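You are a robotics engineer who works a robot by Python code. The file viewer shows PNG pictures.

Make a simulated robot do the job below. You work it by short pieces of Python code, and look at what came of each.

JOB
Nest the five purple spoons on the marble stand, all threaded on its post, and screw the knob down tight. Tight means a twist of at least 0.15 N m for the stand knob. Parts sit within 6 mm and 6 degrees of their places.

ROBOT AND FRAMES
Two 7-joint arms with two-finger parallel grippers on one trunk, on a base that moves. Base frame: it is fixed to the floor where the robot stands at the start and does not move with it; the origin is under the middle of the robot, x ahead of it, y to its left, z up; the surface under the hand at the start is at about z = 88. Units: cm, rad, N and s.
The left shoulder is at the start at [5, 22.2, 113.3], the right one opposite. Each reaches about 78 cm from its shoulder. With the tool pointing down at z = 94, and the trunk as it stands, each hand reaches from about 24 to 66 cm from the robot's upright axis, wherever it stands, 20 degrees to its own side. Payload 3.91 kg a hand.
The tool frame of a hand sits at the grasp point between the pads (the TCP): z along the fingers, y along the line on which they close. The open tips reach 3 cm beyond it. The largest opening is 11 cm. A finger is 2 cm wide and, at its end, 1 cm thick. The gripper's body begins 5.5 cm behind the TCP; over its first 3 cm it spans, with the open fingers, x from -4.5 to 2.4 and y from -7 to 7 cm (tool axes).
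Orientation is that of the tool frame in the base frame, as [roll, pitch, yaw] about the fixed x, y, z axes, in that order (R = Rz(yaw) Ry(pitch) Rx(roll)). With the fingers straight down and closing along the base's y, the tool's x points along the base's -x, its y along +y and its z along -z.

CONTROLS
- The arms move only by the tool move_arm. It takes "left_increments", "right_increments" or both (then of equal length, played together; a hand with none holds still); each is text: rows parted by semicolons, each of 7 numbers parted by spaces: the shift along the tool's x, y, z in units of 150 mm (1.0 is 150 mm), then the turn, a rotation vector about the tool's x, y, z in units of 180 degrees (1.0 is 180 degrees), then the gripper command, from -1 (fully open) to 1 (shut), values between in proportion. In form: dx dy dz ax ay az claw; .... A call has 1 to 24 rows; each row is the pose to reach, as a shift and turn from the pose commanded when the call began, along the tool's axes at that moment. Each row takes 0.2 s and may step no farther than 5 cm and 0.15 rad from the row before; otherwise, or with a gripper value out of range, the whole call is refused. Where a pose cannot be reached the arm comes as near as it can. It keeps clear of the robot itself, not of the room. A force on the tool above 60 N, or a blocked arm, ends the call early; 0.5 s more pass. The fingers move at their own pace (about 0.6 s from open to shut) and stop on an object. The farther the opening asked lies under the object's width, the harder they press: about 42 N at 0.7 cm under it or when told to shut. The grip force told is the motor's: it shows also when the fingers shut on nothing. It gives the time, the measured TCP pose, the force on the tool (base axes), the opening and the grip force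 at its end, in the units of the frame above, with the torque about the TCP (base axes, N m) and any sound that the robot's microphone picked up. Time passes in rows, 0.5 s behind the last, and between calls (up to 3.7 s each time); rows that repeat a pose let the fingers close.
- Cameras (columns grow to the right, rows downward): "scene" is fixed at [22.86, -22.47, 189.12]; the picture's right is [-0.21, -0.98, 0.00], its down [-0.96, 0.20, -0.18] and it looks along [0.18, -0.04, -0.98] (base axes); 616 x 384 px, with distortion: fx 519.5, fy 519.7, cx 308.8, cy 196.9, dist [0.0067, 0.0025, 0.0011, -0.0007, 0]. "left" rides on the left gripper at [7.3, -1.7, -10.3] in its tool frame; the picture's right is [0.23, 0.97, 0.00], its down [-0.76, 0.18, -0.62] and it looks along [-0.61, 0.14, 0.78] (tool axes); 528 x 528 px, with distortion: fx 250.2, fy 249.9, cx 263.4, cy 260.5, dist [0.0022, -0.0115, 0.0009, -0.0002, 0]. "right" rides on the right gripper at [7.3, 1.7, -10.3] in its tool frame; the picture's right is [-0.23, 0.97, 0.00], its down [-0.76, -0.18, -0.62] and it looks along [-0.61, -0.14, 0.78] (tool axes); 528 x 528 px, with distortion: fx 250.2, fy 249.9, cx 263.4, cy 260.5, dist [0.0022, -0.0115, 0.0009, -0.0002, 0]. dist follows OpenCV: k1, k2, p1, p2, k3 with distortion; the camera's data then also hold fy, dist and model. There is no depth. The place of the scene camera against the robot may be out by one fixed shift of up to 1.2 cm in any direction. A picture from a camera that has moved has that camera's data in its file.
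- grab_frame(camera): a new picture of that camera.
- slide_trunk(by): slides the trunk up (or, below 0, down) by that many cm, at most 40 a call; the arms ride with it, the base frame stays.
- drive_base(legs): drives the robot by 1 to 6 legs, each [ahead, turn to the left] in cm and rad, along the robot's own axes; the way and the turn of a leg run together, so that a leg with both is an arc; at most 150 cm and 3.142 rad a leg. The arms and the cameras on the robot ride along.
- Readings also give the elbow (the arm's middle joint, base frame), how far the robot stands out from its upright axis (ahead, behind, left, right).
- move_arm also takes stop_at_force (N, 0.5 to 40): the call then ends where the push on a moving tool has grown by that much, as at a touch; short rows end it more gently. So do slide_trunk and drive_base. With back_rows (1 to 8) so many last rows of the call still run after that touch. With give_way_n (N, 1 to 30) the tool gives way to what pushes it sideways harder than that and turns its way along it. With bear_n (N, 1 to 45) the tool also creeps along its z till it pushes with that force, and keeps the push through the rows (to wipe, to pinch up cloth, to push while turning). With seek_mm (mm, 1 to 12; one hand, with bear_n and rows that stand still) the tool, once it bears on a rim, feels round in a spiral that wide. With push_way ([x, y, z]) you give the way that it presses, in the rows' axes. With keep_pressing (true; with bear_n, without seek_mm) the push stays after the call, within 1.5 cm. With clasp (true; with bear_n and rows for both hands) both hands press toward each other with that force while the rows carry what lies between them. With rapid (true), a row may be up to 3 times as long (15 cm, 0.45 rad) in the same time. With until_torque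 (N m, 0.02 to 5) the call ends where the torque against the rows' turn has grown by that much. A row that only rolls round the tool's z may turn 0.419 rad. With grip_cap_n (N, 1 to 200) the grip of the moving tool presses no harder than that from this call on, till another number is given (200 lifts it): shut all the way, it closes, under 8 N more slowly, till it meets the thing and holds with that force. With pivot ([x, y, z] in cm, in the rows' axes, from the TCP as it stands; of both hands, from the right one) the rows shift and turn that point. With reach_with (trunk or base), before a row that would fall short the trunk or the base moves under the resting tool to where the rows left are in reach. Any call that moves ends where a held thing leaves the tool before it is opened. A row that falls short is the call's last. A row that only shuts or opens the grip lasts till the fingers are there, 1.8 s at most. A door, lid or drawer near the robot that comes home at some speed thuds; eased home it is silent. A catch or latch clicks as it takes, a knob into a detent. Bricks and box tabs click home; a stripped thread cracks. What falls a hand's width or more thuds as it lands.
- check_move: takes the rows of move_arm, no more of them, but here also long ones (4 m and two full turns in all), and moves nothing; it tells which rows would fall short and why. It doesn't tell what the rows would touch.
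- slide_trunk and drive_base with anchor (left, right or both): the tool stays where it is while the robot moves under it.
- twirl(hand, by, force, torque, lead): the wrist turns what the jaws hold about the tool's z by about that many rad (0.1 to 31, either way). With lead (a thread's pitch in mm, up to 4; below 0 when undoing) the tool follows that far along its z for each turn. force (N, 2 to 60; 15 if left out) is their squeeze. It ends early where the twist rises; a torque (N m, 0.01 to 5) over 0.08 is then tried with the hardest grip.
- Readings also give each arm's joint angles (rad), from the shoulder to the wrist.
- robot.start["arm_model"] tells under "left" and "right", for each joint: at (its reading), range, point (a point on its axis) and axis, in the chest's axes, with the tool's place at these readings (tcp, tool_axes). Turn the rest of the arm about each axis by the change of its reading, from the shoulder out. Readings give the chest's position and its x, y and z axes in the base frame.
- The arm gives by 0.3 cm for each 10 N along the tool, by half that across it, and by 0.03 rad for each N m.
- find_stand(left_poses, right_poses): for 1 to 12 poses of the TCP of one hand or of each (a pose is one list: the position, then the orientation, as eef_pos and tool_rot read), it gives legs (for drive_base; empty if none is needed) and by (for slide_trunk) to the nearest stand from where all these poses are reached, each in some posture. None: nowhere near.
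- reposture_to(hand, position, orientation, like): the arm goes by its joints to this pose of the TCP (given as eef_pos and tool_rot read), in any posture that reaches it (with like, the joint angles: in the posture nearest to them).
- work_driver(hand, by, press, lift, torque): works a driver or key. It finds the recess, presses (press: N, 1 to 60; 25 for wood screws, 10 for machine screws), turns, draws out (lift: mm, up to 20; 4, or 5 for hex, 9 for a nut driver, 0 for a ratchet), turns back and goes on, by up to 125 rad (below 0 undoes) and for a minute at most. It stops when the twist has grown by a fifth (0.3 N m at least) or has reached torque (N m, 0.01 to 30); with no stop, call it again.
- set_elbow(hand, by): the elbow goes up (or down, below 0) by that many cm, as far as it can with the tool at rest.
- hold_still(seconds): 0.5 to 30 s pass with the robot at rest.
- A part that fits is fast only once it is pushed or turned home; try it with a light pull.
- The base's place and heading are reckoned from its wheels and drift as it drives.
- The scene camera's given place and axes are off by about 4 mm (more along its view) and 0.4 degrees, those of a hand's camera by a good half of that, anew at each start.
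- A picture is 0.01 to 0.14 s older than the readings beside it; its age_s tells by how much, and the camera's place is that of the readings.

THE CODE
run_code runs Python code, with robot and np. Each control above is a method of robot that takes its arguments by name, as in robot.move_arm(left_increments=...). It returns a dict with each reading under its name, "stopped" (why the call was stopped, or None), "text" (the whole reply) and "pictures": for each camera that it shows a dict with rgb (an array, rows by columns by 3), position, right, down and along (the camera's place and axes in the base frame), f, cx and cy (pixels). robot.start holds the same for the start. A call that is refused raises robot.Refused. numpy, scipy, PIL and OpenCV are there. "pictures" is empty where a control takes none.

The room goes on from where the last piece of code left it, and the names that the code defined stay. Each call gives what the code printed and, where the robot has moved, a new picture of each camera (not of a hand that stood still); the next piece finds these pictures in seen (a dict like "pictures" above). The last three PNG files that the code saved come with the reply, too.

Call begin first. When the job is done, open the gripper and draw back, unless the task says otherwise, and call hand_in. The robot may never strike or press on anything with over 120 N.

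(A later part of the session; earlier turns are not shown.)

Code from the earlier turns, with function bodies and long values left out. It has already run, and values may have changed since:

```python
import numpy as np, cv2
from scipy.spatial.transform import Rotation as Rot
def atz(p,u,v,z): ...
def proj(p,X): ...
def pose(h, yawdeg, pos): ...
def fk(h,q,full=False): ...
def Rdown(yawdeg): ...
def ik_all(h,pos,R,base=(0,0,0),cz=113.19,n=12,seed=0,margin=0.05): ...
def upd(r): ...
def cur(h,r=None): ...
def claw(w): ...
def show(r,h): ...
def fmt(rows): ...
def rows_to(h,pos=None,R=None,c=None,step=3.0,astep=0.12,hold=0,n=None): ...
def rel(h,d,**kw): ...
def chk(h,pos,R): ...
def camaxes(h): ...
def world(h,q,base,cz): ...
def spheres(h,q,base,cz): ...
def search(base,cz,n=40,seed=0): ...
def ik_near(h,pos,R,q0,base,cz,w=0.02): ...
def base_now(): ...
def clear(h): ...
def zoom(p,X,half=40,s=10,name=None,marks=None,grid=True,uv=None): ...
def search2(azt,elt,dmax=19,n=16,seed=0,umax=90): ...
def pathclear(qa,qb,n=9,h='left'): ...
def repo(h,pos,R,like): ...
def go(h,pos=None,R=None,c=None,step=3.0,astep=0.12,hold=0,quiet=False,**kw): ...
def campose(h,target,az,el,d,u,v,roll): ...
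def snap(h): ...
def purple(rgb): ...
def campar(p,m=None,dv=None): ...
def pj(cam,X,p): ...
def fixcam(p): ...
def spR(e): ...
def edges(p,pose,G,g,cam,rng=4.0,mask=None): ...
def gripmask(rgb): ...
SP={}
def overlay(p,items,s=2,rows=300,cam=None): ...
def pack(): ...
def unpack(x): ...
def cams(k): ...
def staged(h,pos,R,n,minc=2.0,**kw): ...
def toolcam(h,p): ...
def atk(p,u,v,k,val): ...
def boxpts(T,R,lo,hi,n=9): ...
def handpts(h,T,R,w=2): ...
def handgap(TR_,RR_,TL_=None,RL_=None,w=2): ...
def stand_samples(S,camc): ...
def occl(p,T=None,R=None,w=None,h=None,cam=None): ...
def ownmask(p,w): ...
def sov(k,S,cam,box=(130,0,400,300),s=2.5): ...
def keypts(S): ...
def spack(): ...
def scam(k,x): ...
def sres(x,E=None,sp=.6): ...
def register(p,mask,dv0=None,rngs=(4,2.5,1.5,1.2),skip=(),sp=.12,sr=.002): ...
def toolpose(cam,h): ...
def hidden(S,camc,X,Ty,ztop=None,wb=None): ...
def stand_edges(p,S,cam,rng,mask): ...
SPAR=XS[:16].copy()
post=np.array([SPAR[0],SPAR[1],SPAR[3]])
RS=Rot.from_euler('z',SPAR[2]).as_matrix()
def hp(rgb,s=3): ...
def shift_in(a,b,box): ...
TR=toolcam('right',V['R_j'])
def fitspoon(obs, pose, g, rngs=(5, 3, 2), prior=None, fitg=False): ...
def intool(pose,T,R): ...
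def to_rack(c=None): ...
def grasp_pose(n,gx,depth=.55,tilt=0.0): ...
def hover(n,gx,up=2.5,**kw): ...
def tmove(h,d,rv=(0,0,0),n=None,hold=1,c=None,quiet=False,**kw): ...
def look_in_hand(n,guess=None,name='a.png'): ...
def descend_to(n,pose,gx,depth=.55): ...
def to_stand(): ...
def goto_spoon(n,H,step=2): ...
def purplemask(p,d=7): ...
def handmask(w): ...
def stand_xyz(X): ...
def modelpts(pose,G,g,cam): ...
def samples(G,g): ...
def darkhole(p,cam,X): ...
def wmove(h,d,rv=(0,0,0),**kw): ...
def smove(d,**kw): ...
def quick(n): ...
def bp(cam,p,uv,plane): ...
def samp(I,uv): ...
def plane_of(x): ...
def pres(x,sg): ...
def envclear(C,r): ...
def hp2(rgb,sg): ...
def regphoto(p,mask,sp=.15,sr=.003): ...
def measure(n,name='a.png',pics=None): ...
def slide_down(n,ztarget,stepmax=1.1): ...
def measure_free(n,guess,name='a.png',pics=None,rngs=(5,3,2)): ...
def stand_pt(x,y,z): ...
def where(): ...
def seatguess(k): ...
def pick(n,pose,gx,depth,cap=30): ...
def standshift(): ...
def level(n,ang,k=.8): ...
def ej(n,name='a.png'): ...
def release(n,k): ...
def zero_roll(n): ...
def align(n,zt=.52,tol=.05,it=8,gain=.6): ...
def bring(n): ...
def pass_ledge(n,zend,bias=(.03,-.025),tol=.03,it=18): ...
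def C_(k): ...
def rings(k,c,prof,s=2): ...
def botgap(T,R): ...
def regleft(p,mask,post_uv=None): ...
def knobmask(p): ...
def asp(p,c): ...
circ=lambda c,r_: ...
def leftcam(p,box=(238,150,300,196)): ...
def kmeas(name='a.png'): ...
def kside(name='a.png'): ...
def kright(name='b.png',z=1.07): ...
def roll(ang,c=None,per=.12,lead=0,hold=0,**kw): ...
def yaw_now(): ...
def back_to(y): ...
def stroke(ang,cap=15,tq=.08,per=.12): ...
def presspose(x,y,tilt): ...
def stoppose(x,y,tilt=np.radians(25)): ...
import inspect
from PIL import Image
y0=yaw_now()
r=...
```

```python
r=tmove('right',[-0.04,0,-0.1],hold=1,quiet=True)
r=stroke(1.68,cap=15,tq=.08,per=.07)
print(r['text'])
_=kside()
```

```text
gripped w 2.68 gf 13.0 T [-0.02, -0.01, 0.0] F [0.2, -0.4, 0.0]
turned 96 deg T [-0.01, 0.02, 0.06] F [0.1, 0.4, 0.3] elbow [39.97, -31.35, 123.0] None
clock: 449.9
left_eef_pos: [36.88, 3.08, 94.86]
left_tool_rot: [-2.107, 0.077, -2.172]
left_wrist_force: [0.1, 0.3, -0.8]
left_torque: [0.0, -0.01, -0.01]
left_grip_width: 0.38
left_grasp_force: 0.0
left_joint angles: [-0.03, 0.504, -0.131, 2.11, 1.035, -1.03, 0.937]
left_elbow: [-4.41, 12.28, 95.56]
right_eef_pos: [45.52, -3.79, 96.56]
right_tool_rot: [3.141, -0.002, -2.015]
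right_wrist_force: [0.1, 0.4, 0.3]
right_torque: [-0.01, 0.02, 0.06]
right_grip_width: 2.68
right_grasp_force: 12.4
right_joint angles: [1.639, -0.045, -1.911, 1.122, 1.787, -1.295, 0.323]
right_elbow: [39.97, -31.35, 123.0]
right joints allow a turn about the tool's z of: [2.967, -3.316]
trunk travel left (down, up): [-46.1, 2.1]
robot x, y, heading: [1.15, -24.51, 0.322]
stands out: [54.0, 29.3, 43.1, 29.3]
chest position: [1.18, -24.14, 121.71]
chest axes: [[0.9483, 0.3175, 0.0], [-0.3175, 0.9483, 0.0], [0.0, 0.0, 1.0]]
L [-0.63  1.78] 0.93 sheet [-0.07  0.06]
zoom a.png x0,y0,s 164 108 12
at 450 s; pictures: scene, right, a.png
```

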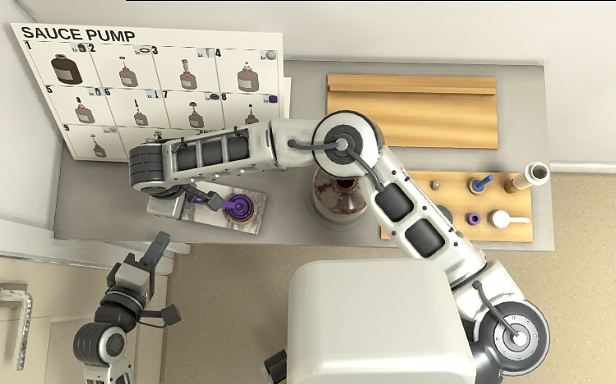

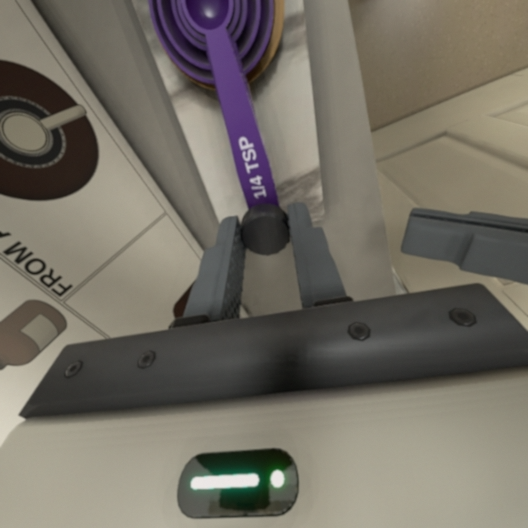

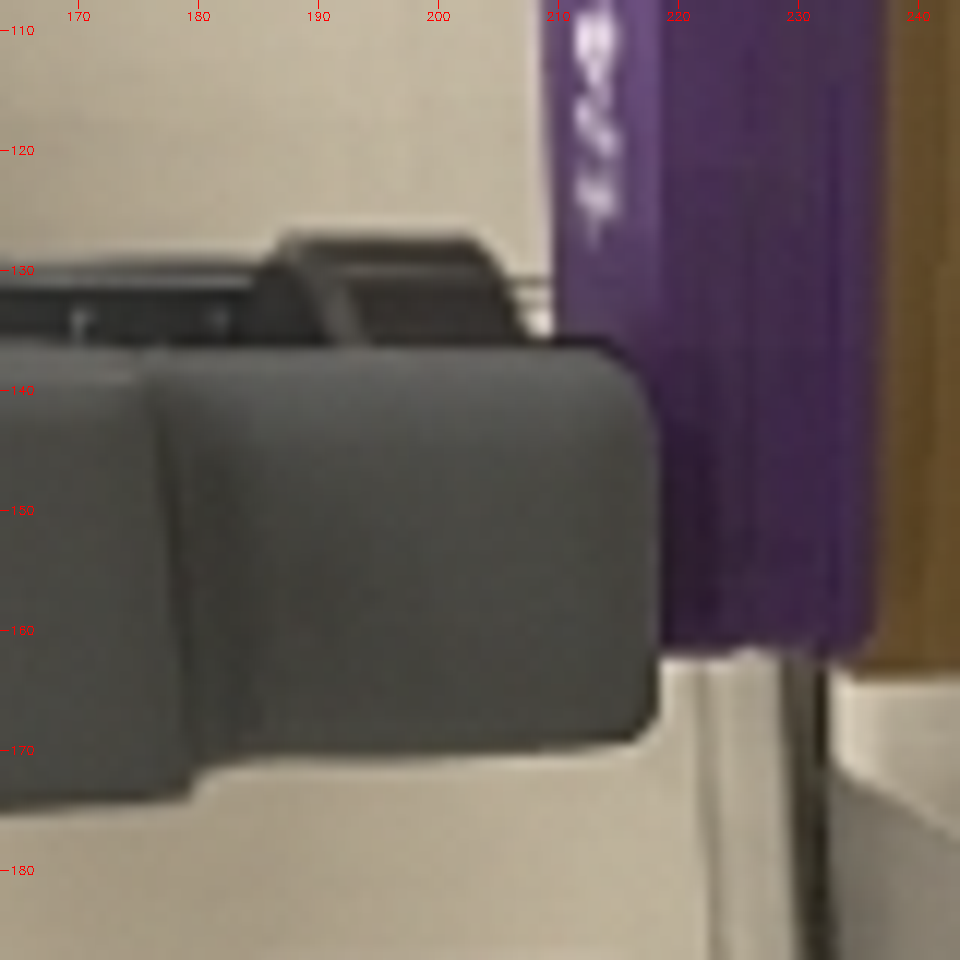

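```python
def tz(n=4):
    v=[]
    for i in range(n):
        r=upd(robot.hold_still(seconds=0.5)); v.append(r['right_torque'])
    return np.round(np.mean(v,0),3), np.array(v)[:,2]
print(tz())
y0=yaw_now(); r=roll(0.8,per=.05,lead=.1,until_torque=.08); print(y0-yaw_now(), r['stopped'], r['right_torque'], r['right_wrist_force'], r['right_elbow'])
print(tz())
_=kside()
```

```text
(array([-0.02, -0.01, -0.01]), array([ 0.  ,  0.03, -0.05, -0.02]))
45.43555315387425 None [0.08, -0.05, 0.02] [0.3, 0.6, -1.9] [39.72, -31.48, 123.78]
(array([ 0.05 , -0.015, -0.02 ]), array([-0.04, -0.01, -0.02, -0.01]))
L [-0.87  2.12] 0.92 sheet [-0.14 -0.03]
zoom a.png x0,y0,s 163 108 12
at 459 s; pictures: scene, right, a.png
```

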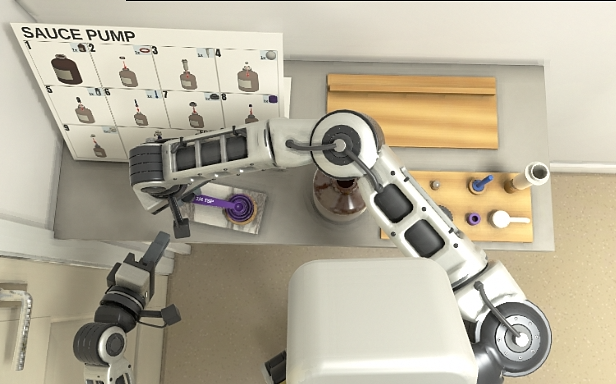

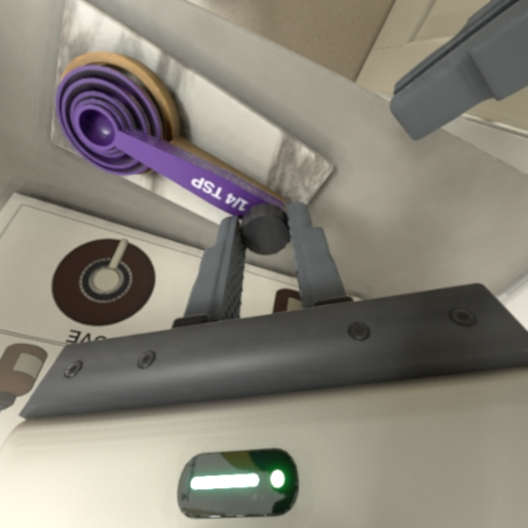

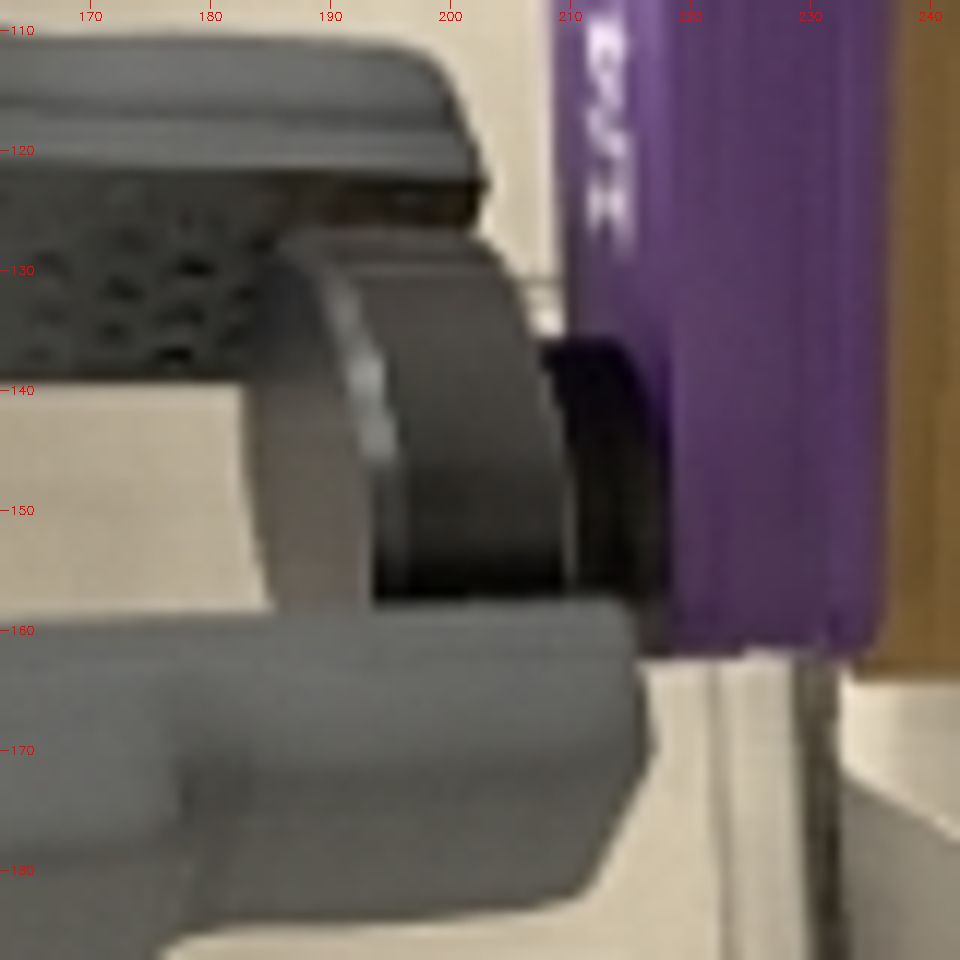

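```python
r=back_to(341); print(r['right_eef_pos'],r['right_elbow'],r['right_joint angles'])
c=kright(); _=kside()
```

```text
[45.23, -3.87, 96.55] [40.06, -31.5, 121.96] [1.599, -0.031, -1.847, 1.126, 1.721, -1.335, -1.353]
knob in tool (if top at z=1.07) [0.052 0.035]
L [-0.21  2.22] 0.95 sheet [0.05 0.24]
zoom a.png x0,y0,s 164 108 12
at 463 s; pictures: scene, right, b.png, a.png
```

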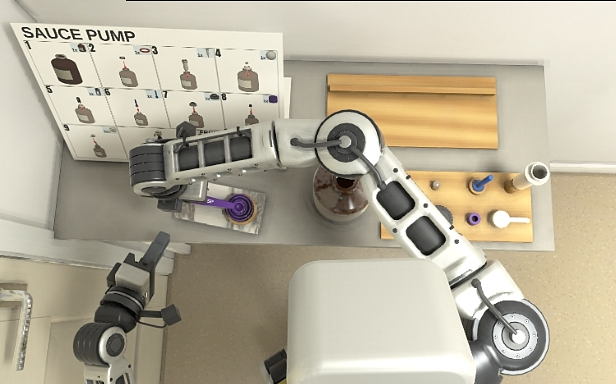

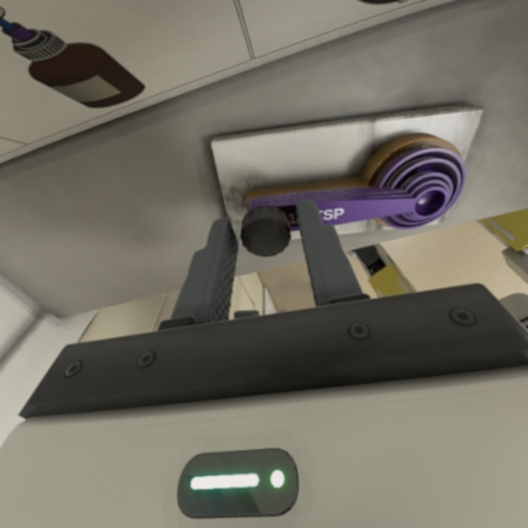

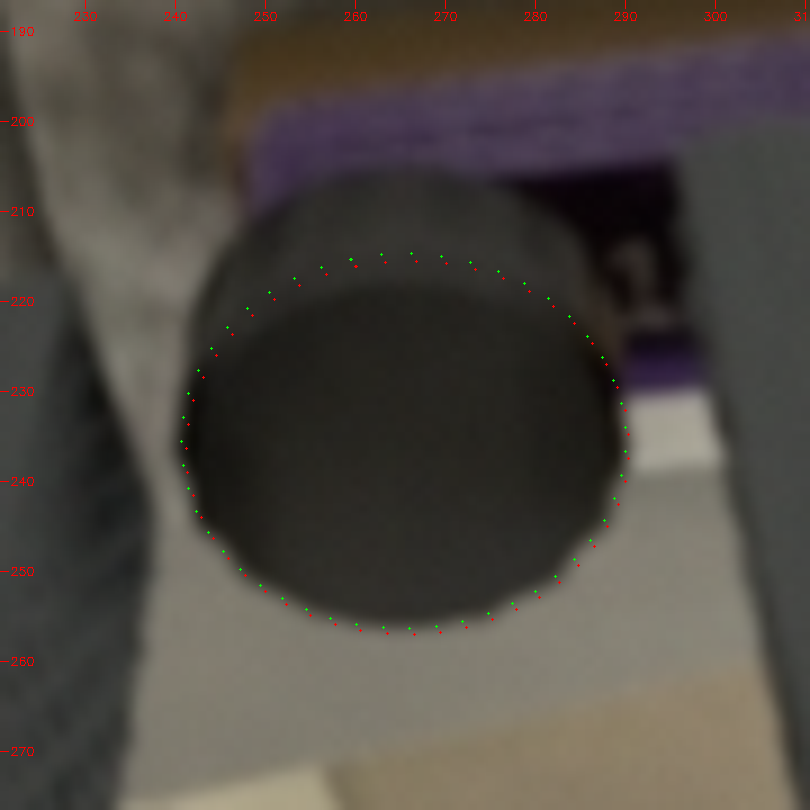

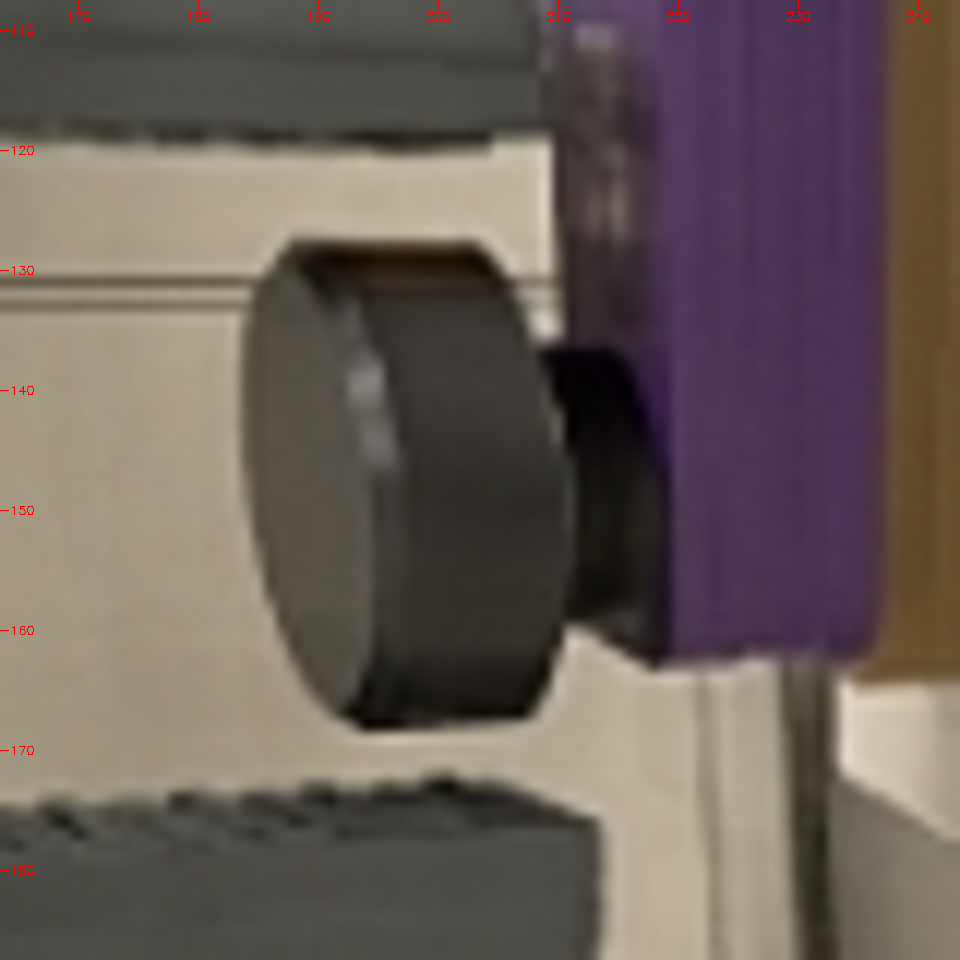

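```python
A=np.array(Image.open('right_now.png').resize((528,528),Image.LANCZOS))
B=snap('right')['rgb']
def cr(I,x0,y0,w,h,s): return cv2.resize(I[y0:y0+h,x0:x0+w],None,fx=s,fy=s,interpolation=cv2.INTER_CUBIC)
br=lambda I: np.clip((I/255.)**0.7*255,0,255).astype(np.uint8)
Image.fromarray(np.vstack([br(cr(A,230,95,260,140,5)),br(cr(B,230,95,260,140,5))])).save('a.png')
SA=np.array(Image.open('scene_now.png').resize((616,384),Image.LANCZOS)); SB=robot.grab_frame(camera='scene')['pictures']['scene']['rgb']
Image.fromarray(np.vstack([cr(SA,165,175,110,65,9),cr(SB,165,175,110,65,9)])).save('b.png')
print(SP if len(str(SP))<3000 else type(SP)); print(SPAR)
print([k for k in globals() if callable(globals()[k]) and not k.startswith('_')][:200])
```

```text
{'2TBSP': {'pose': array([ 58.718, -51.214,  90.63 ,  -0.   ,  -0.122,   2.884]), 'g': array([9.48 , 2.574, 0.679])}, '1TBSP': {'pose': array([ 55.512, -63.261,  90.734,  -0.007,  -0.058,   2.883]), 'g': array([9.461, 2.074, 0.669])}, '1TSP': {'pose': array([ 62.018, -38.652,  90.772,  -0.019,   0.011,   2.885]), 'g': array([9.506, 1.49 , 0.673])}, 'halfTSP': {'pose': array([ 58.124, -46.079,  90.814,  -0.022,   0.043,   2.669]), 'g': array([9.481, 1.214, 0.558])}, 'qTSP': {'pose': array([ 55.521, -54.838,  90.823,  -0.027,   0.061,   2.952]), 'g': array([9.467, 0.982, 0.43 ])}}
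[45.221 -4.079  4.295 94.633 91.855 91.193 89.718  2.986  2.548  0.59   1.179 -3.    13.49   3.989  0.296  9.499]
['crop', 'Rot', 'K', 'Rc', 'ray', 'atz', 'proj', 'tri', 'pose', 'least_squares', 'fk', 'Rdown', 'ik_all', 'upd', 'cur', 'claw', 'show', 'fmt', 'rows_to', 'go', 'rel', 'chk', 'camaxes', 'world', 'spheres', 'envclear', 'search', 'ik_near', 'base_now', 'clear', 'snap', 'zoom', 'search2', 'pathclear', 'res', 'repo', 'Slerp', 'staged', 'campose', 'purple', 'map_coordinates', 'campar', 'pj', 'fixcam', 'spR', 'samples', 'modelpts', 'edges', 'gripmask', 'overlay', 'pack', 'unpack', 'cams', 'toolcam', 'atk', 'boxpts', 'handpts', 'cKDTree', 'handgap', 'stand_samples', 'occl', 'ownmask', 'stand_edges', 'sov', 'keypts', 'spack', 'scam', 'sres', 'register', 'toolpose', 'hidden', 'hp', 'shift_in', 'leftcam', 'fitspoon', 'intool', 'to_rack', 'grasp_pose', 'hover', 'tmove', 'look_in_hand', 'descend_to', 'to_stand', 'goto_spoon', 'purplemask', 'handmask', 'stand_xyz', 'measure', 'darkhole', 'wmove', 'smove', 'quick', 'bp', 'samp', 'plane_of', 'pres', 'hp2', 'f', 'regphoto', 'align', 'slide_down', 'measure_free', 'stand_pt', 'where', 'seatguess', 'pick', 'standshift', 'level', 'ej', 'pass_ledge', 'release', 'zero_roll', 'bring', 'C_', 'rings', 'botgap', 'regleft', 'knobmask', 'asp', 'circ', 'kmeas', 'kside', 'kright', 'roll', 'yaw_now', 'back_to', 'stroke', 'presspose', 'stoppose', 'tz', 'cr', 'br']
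at 463 s; pictures: a.png, b.png
```

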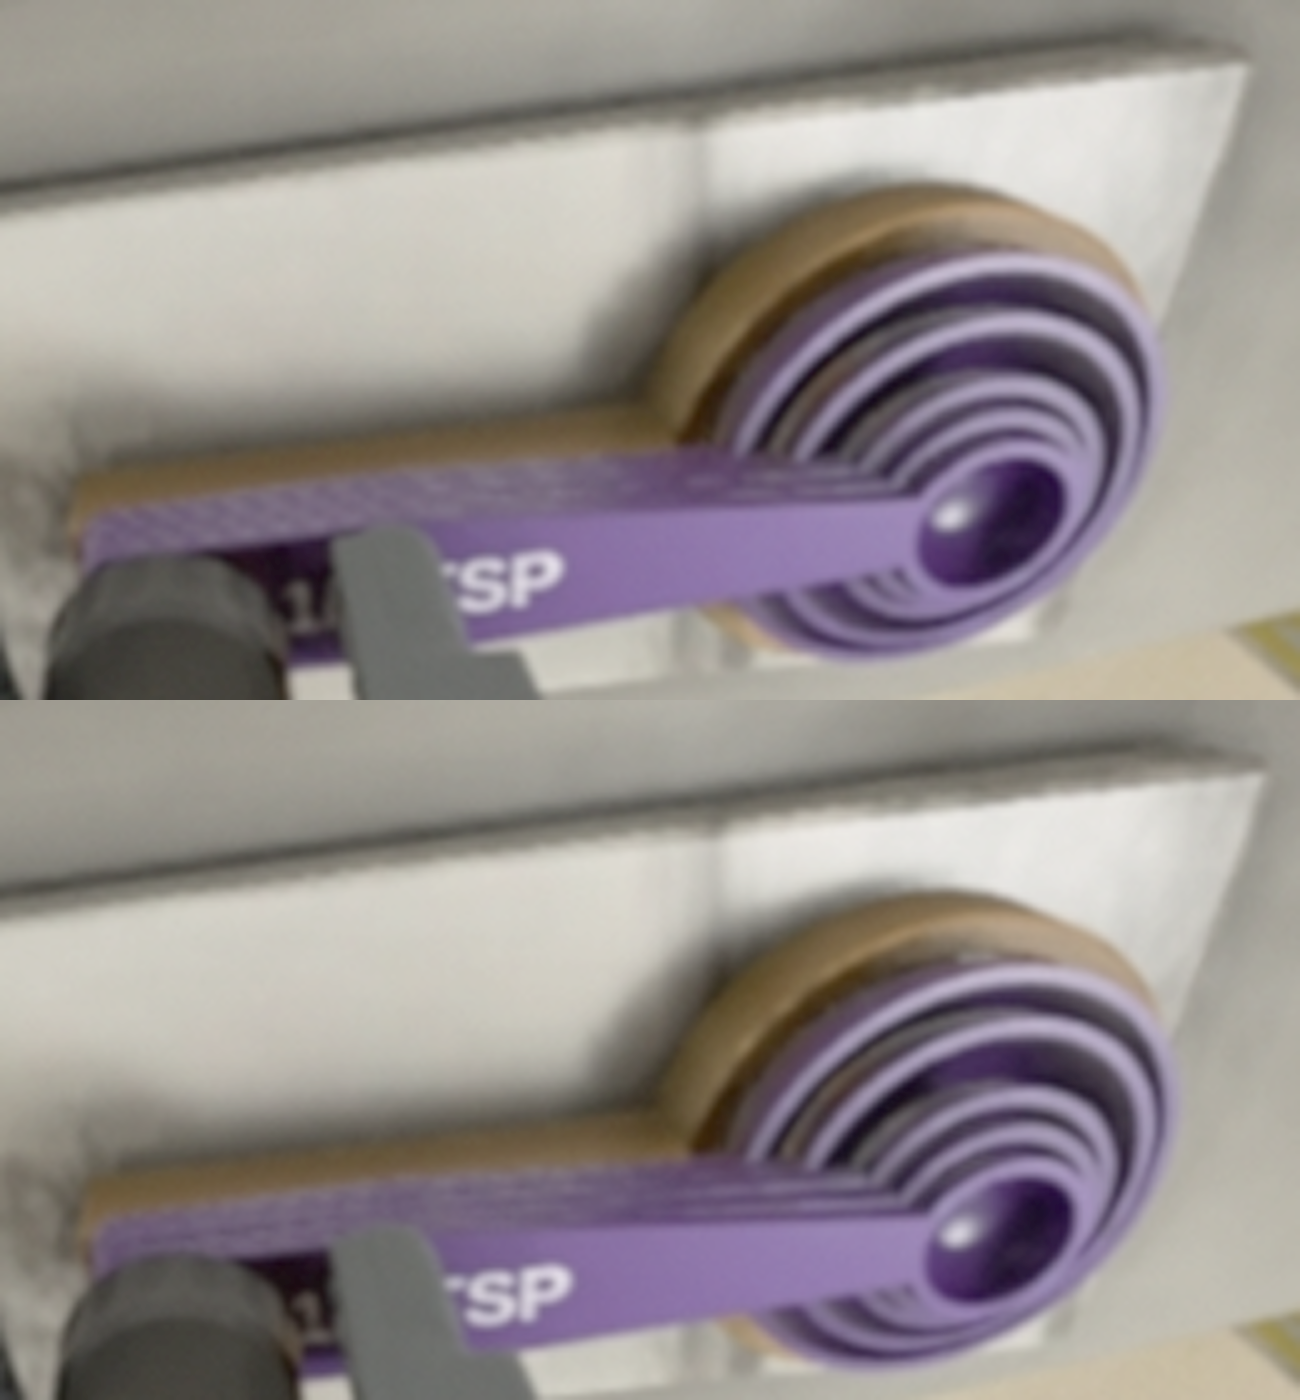

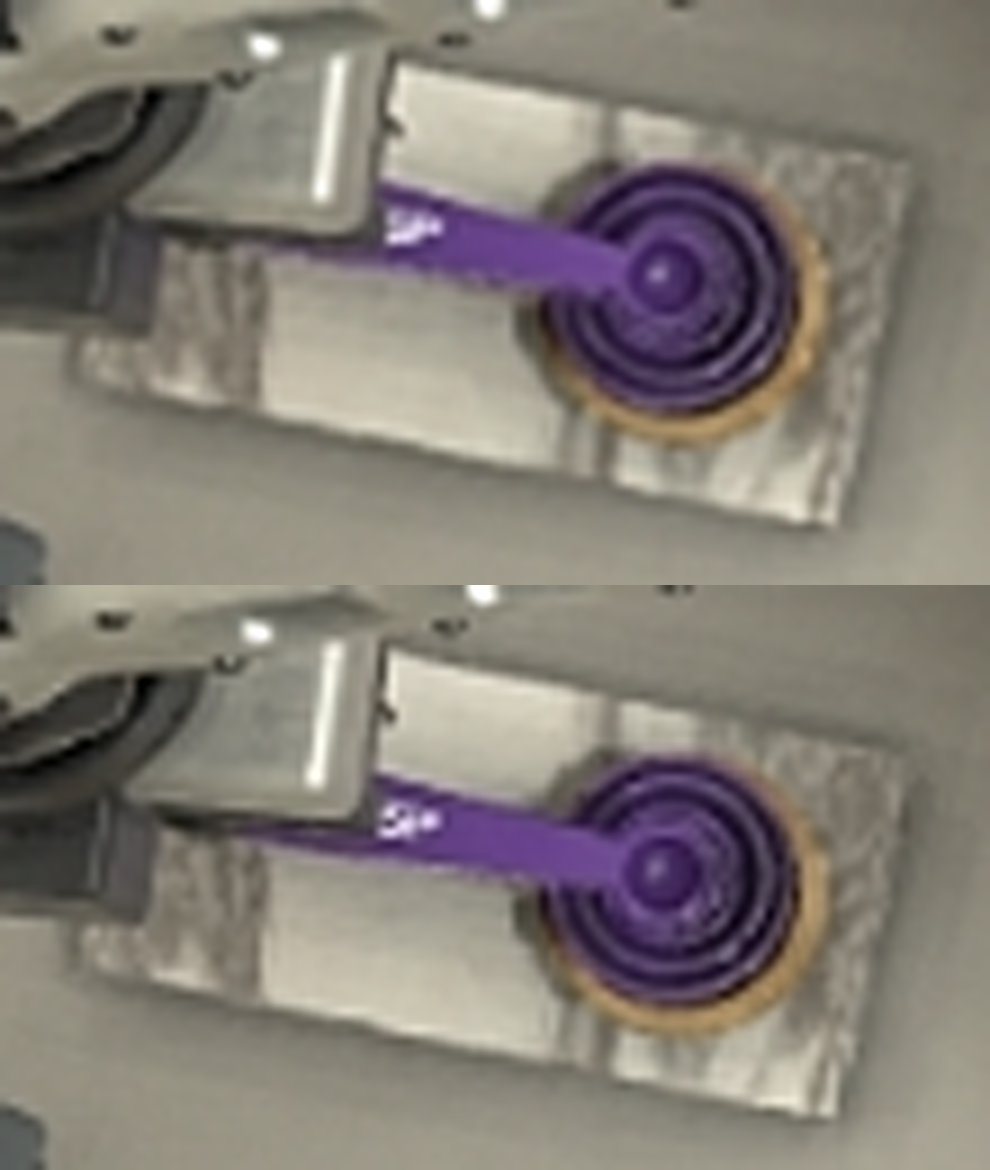

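```python
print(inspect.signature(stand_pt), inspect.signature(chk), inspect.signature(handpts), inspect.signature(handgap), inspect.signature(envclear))
def blockpose(x,y,zt,tilt=25,swing=0):
    t=np.radians(tilt); Rz=Rot.from_euler('z',swing,degrees=True).as_matrix()
    z=RS@Rz@np.array([0,np.cos(t),-np.sin(t)]); xx=RS@Rz@np.array([1.,0,0]); R=np.c_[xx,np.cross(z,xx),z]
    return stand_pt(x,y,zt)-R@np.array([0,0,2.5]),R
T,R=cur('right')
for (x,tilt,sw) in [(5.5,25,0),(5.5,15,0),(5.8,20,0),(5.5,20,-15),(5.5,20,15)]:
    TB,RB=blockpose(x,-0.75,-1.4,tilt,sw)
    print(x,tilt,sw,TB.round(1),[ (y,float(handgap(T,Rdown(y),TB,RB,3.7)[0])) for y in range(341,190,-15)])
TB,RB=blockpose(5.5,-0.75,-1.4,20,0)
print(handgap(T,Rdown(341),TB,RB,3.7)); print(handgap(T,Rdown(246),TB,RB,3.7))
# table front edge from the scene picture
pS=robot.grab_frame(camera='scene')['pictures']['scene']
for uv in [(60,239),(170,240.5),(300,243.5),(500,249)]: print(uv, atz(pS,uv,88.2).round(1))
print('slab corner',atz(pS,(165+835/9,175+525/9),89.72).round(1), stand_pt(13.5,-4,-4.9).round(1))
```

```text
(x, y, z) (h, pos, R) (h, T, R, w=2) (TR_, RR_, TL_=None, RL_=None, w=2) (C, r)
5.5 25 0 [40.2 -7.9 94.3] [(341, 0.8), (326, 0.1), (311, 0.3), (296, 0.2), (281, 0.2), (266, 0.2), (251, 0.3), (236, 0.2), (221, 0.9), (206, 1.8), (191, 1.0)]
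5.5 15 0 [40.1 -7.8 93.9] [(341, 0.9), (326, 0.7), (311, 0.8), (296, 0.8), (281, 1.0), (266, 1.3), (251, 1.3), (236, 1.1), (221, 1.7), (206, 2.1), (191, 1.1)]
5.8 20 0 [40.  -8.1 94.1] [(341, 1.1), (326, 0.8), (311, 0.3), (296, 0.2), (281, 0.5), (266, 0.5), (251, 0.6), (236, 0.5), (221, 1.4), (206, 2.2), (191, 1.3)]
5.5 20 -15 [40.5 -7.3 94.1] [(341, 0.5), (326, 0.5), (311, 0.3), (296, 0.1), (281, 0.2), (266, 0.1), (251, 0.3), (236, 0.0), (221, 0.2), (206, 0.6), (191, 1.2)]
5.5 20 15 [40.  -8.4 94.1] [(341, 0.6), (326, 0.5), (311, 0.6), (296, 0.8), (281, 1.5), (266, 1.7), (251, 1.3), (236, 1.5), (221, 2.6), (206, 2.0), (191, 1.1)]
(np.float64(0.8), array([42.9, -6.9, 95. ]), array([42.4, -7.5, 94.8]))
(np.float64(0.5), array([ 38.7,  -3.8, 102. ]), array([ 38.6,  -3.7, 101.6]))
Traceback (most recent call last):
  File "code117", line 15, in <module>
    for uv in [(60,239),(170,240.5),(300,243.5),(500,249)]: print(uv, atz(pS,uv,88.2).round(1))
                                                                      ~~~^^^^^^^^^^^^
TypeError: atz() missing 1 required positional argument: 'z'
at 463 s; pictures: none, as the robot has not moved
```

```python
def blockpose(x,y,zt,tilt=12,swing=0):
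    t=np.radians(tilt); Rz=Rot.from_euler('z',swing,degrees=True).as_matrix()
    z=RS@Rz@np.array([0,np.cos(t),-np.sin(t)]); xx=RS@Rz@np.array([0,np.sin(t),np.cos(t)]); R=np.c_[xx,np.cross(z,xx),z]
    return stand_pt(x,y,zt)-R@np.array([0,0,2.5]),R
for (x,tilt,sw) in [(5.5,10,0),(5.5,15,0),(5.7,15,0),(5.5,15,-15),(5.5,15,-25),(5.5,20,-10)]:
    TB,RB=blockpose(x,-0.75,-1.8,tilt,sw)
    print(x,tilt,sw,TB.round(1),[ (y,float(handgap(T,Rdown(y),TB,RB,3.7)[0])) for y in range(341,190,-15)])
    try: print(chk('left',TB,RB))
    except Exception as e: print(e)
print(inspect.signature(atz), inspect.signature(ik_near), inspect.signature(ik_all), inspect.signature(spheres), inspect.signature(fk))
for uv in [(60,239),(170,240.5),(300,243.5),(500,249)]: print(uv, atz(pS,uv[0],uv[1],88.2).round(1))
print('slab corner',atz(pS,165+835/9,175+525/9,89.72).round(1), stand_pt(13.5,-4,-4.9).round(1))
print(clear('left'))
```

```text
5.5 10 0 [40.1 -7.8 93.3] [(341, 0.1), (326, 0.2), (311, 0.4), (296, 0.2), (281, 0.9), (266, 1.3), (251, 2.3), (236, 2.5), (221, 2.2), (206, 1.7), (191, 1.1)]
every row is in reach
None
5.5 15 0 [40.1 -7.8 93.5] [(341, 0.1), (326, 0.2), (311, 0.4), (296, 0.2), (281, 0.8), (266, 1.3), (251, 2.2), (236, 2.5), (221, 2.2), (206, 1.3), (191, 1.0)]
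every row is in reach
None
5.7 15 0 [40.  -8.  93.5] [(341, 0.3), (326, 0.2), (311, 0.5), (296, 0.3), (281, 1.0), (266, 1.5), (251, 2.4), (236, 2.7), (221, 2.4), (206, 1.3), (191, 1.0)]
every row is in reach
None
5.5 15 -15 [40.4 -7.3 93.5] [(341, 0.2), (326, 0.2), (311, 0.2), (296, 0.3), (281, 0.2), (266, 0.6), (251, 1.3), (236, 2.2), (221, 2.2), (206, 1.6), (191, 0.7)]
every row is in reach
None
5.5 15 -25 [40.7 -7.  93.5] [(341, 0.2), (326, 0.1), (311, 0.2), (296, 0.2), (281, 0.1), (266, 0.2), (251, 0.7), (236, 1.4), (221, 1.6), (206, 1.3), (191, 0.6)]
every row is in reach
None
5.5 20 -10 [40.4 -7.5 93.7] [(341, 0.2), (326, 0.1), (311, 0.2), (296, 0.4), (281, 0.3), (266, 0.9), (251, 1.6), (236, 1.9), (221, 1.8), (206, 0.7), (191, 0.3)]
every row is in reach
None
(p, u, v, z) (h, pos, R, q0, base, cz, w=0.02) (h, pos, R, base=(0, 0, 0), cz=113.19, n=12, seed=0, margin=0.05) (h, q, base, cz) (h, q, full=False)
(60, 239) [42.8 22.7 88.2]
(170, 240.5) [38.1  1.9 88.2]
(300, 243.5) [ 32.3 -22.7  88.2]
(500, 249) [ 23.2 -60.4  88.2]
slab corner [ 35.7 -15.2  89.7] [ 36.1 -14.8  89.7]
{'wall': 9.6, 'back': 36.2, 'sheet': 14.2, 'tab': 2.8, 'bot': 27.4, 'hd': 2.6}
at 463 s; pictures: scene
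```

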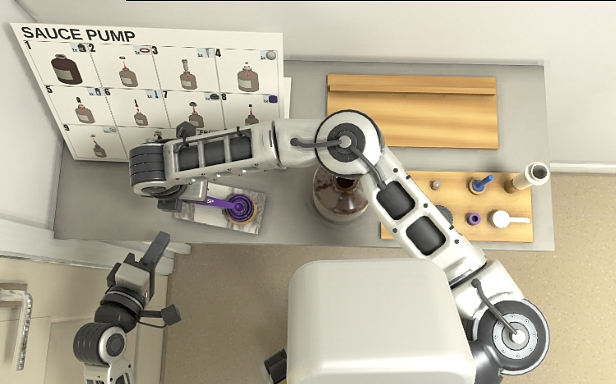

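```python
def ortho(name=None,z=-1.22,s=70,x0=3.5,x1=14,y1=4.5,ret=False):
    rgb=snap('right')['rgb']; T,R=cur('right')
    xs=np.arange(x0,x1,1/s); ys=np.arange(y1,-y1,-1/s); X,Y=np.meshgrid(xs,ys)
    # stand frame hung on the tool: post under the jaw centre
    P0=T+R@np.array([0,.05,0]); P0[2]=post[2]+(T[2]-96.55)*0
    def warp(z):
        W=P0+np.c_[X.ravel(),Y.ravel(),np.full(X.size,z)]@RS.T; uv=proj(TR,(W-T)@R).astype(np.float32)
        return cv2.remap(rgb,uv[:,0].reshape(X.shape),uv[:,1].reshape(X.shape),cv2.INTER_CUBIC)
    ims=[br(warp(z)).copy(),br(warp(-2.5)).copy()]
    for I,rs in zip(ims,[[.98],[2.574]]):
        for r_ in rs:
            for a in np.linspace(0,6.28,40): cv2.circle(I,(int((9.5+r_*np.cos(a)-x0)*s),int((y1-r_*np.sin(a))*s)),1,(255,255,0),-1)
        cv2.line(I,(0,int(y1*s)),(I.shape[1],int(y1*s)),(0,255,0),1)
    O=np.hstack(ims)
    if name: Image.fromarray(O).save(name)
    return O
O0=ortho()
r=stroke(0.45,cap=15,tq=.08,per=.04); print(tz())
O1=ortho(); Image.fromarray(np.vstack([O0,O1])).save('a.png')
```

```text
gripped w 2.72 gf 12.0 T [0.02, -0.01, 0.0] F [0.5, -0.1, 0.3]
turned 25 deg T [-0.03, 0.02, 0.03] F [0.1, 0.2, 0.7] elbow [40.13, -31.39, 122.33] None
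(array([-0.03 ,  0.008, -0.012]), array([ 0.01, -0.02, -0.04,  0.  ]))
at 471 s; pictures: scene, right, a.png
```

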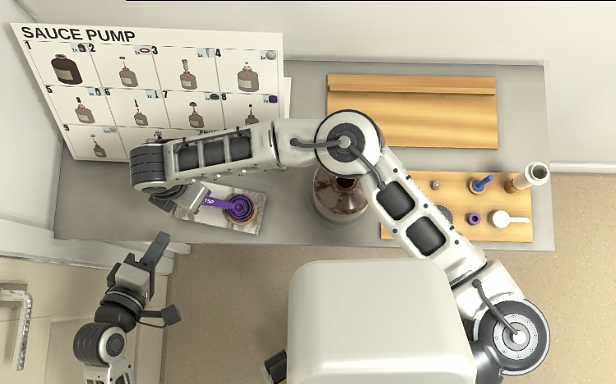

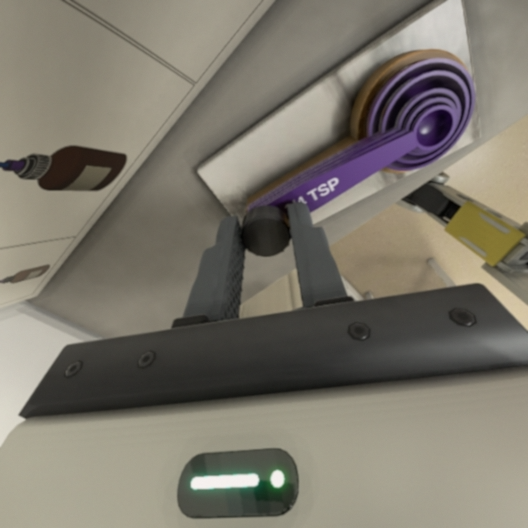

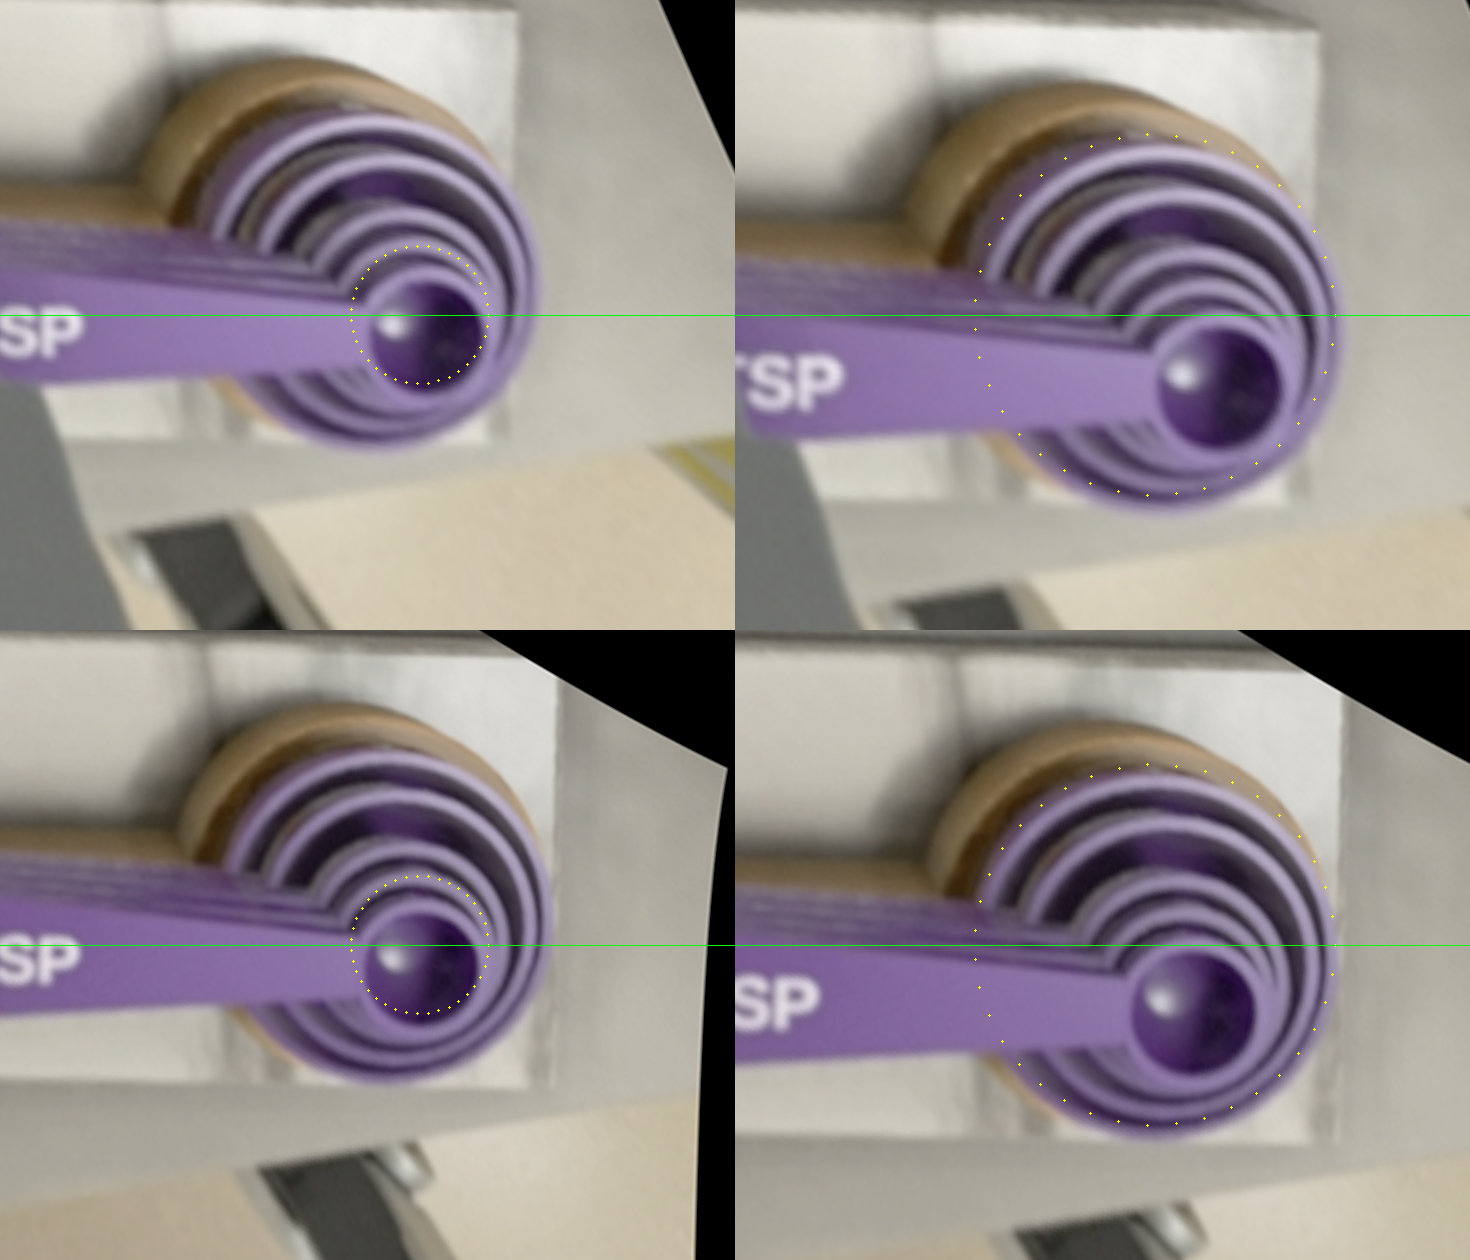

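```python
y0=yaw_now(); r=roll(0.45,per=.04,lead=.1,until_torque=.08); print(y0-yaw_now(), r['stopped'], r['right_torque'], r['right_wrist_force'], r['right_elbow']); print(tz())
O2=ortho(); Image.fromarray(np.vstack([O1,O2])).save('a.png')
SC=robot.grab_frame(camera='scene')['pictures']['scene']['rgb']
Image.fromarray(np.hstack([cr(I,215,185,55,50,9) for I in (SA,SB,SC)])).save('b.png')
```

```text
25.897692339913192 None [-0.04, 0.04, 0.03] [1.8, 0.6, -0.1] [40.36, -31.34, 122.4]
(array([-0.008, -0.07 ,  0.02 ]), array([0.02, 0.02, 0.03, 0.01]))
at 476 s; pictures: scene, right, a.png, b.png
```

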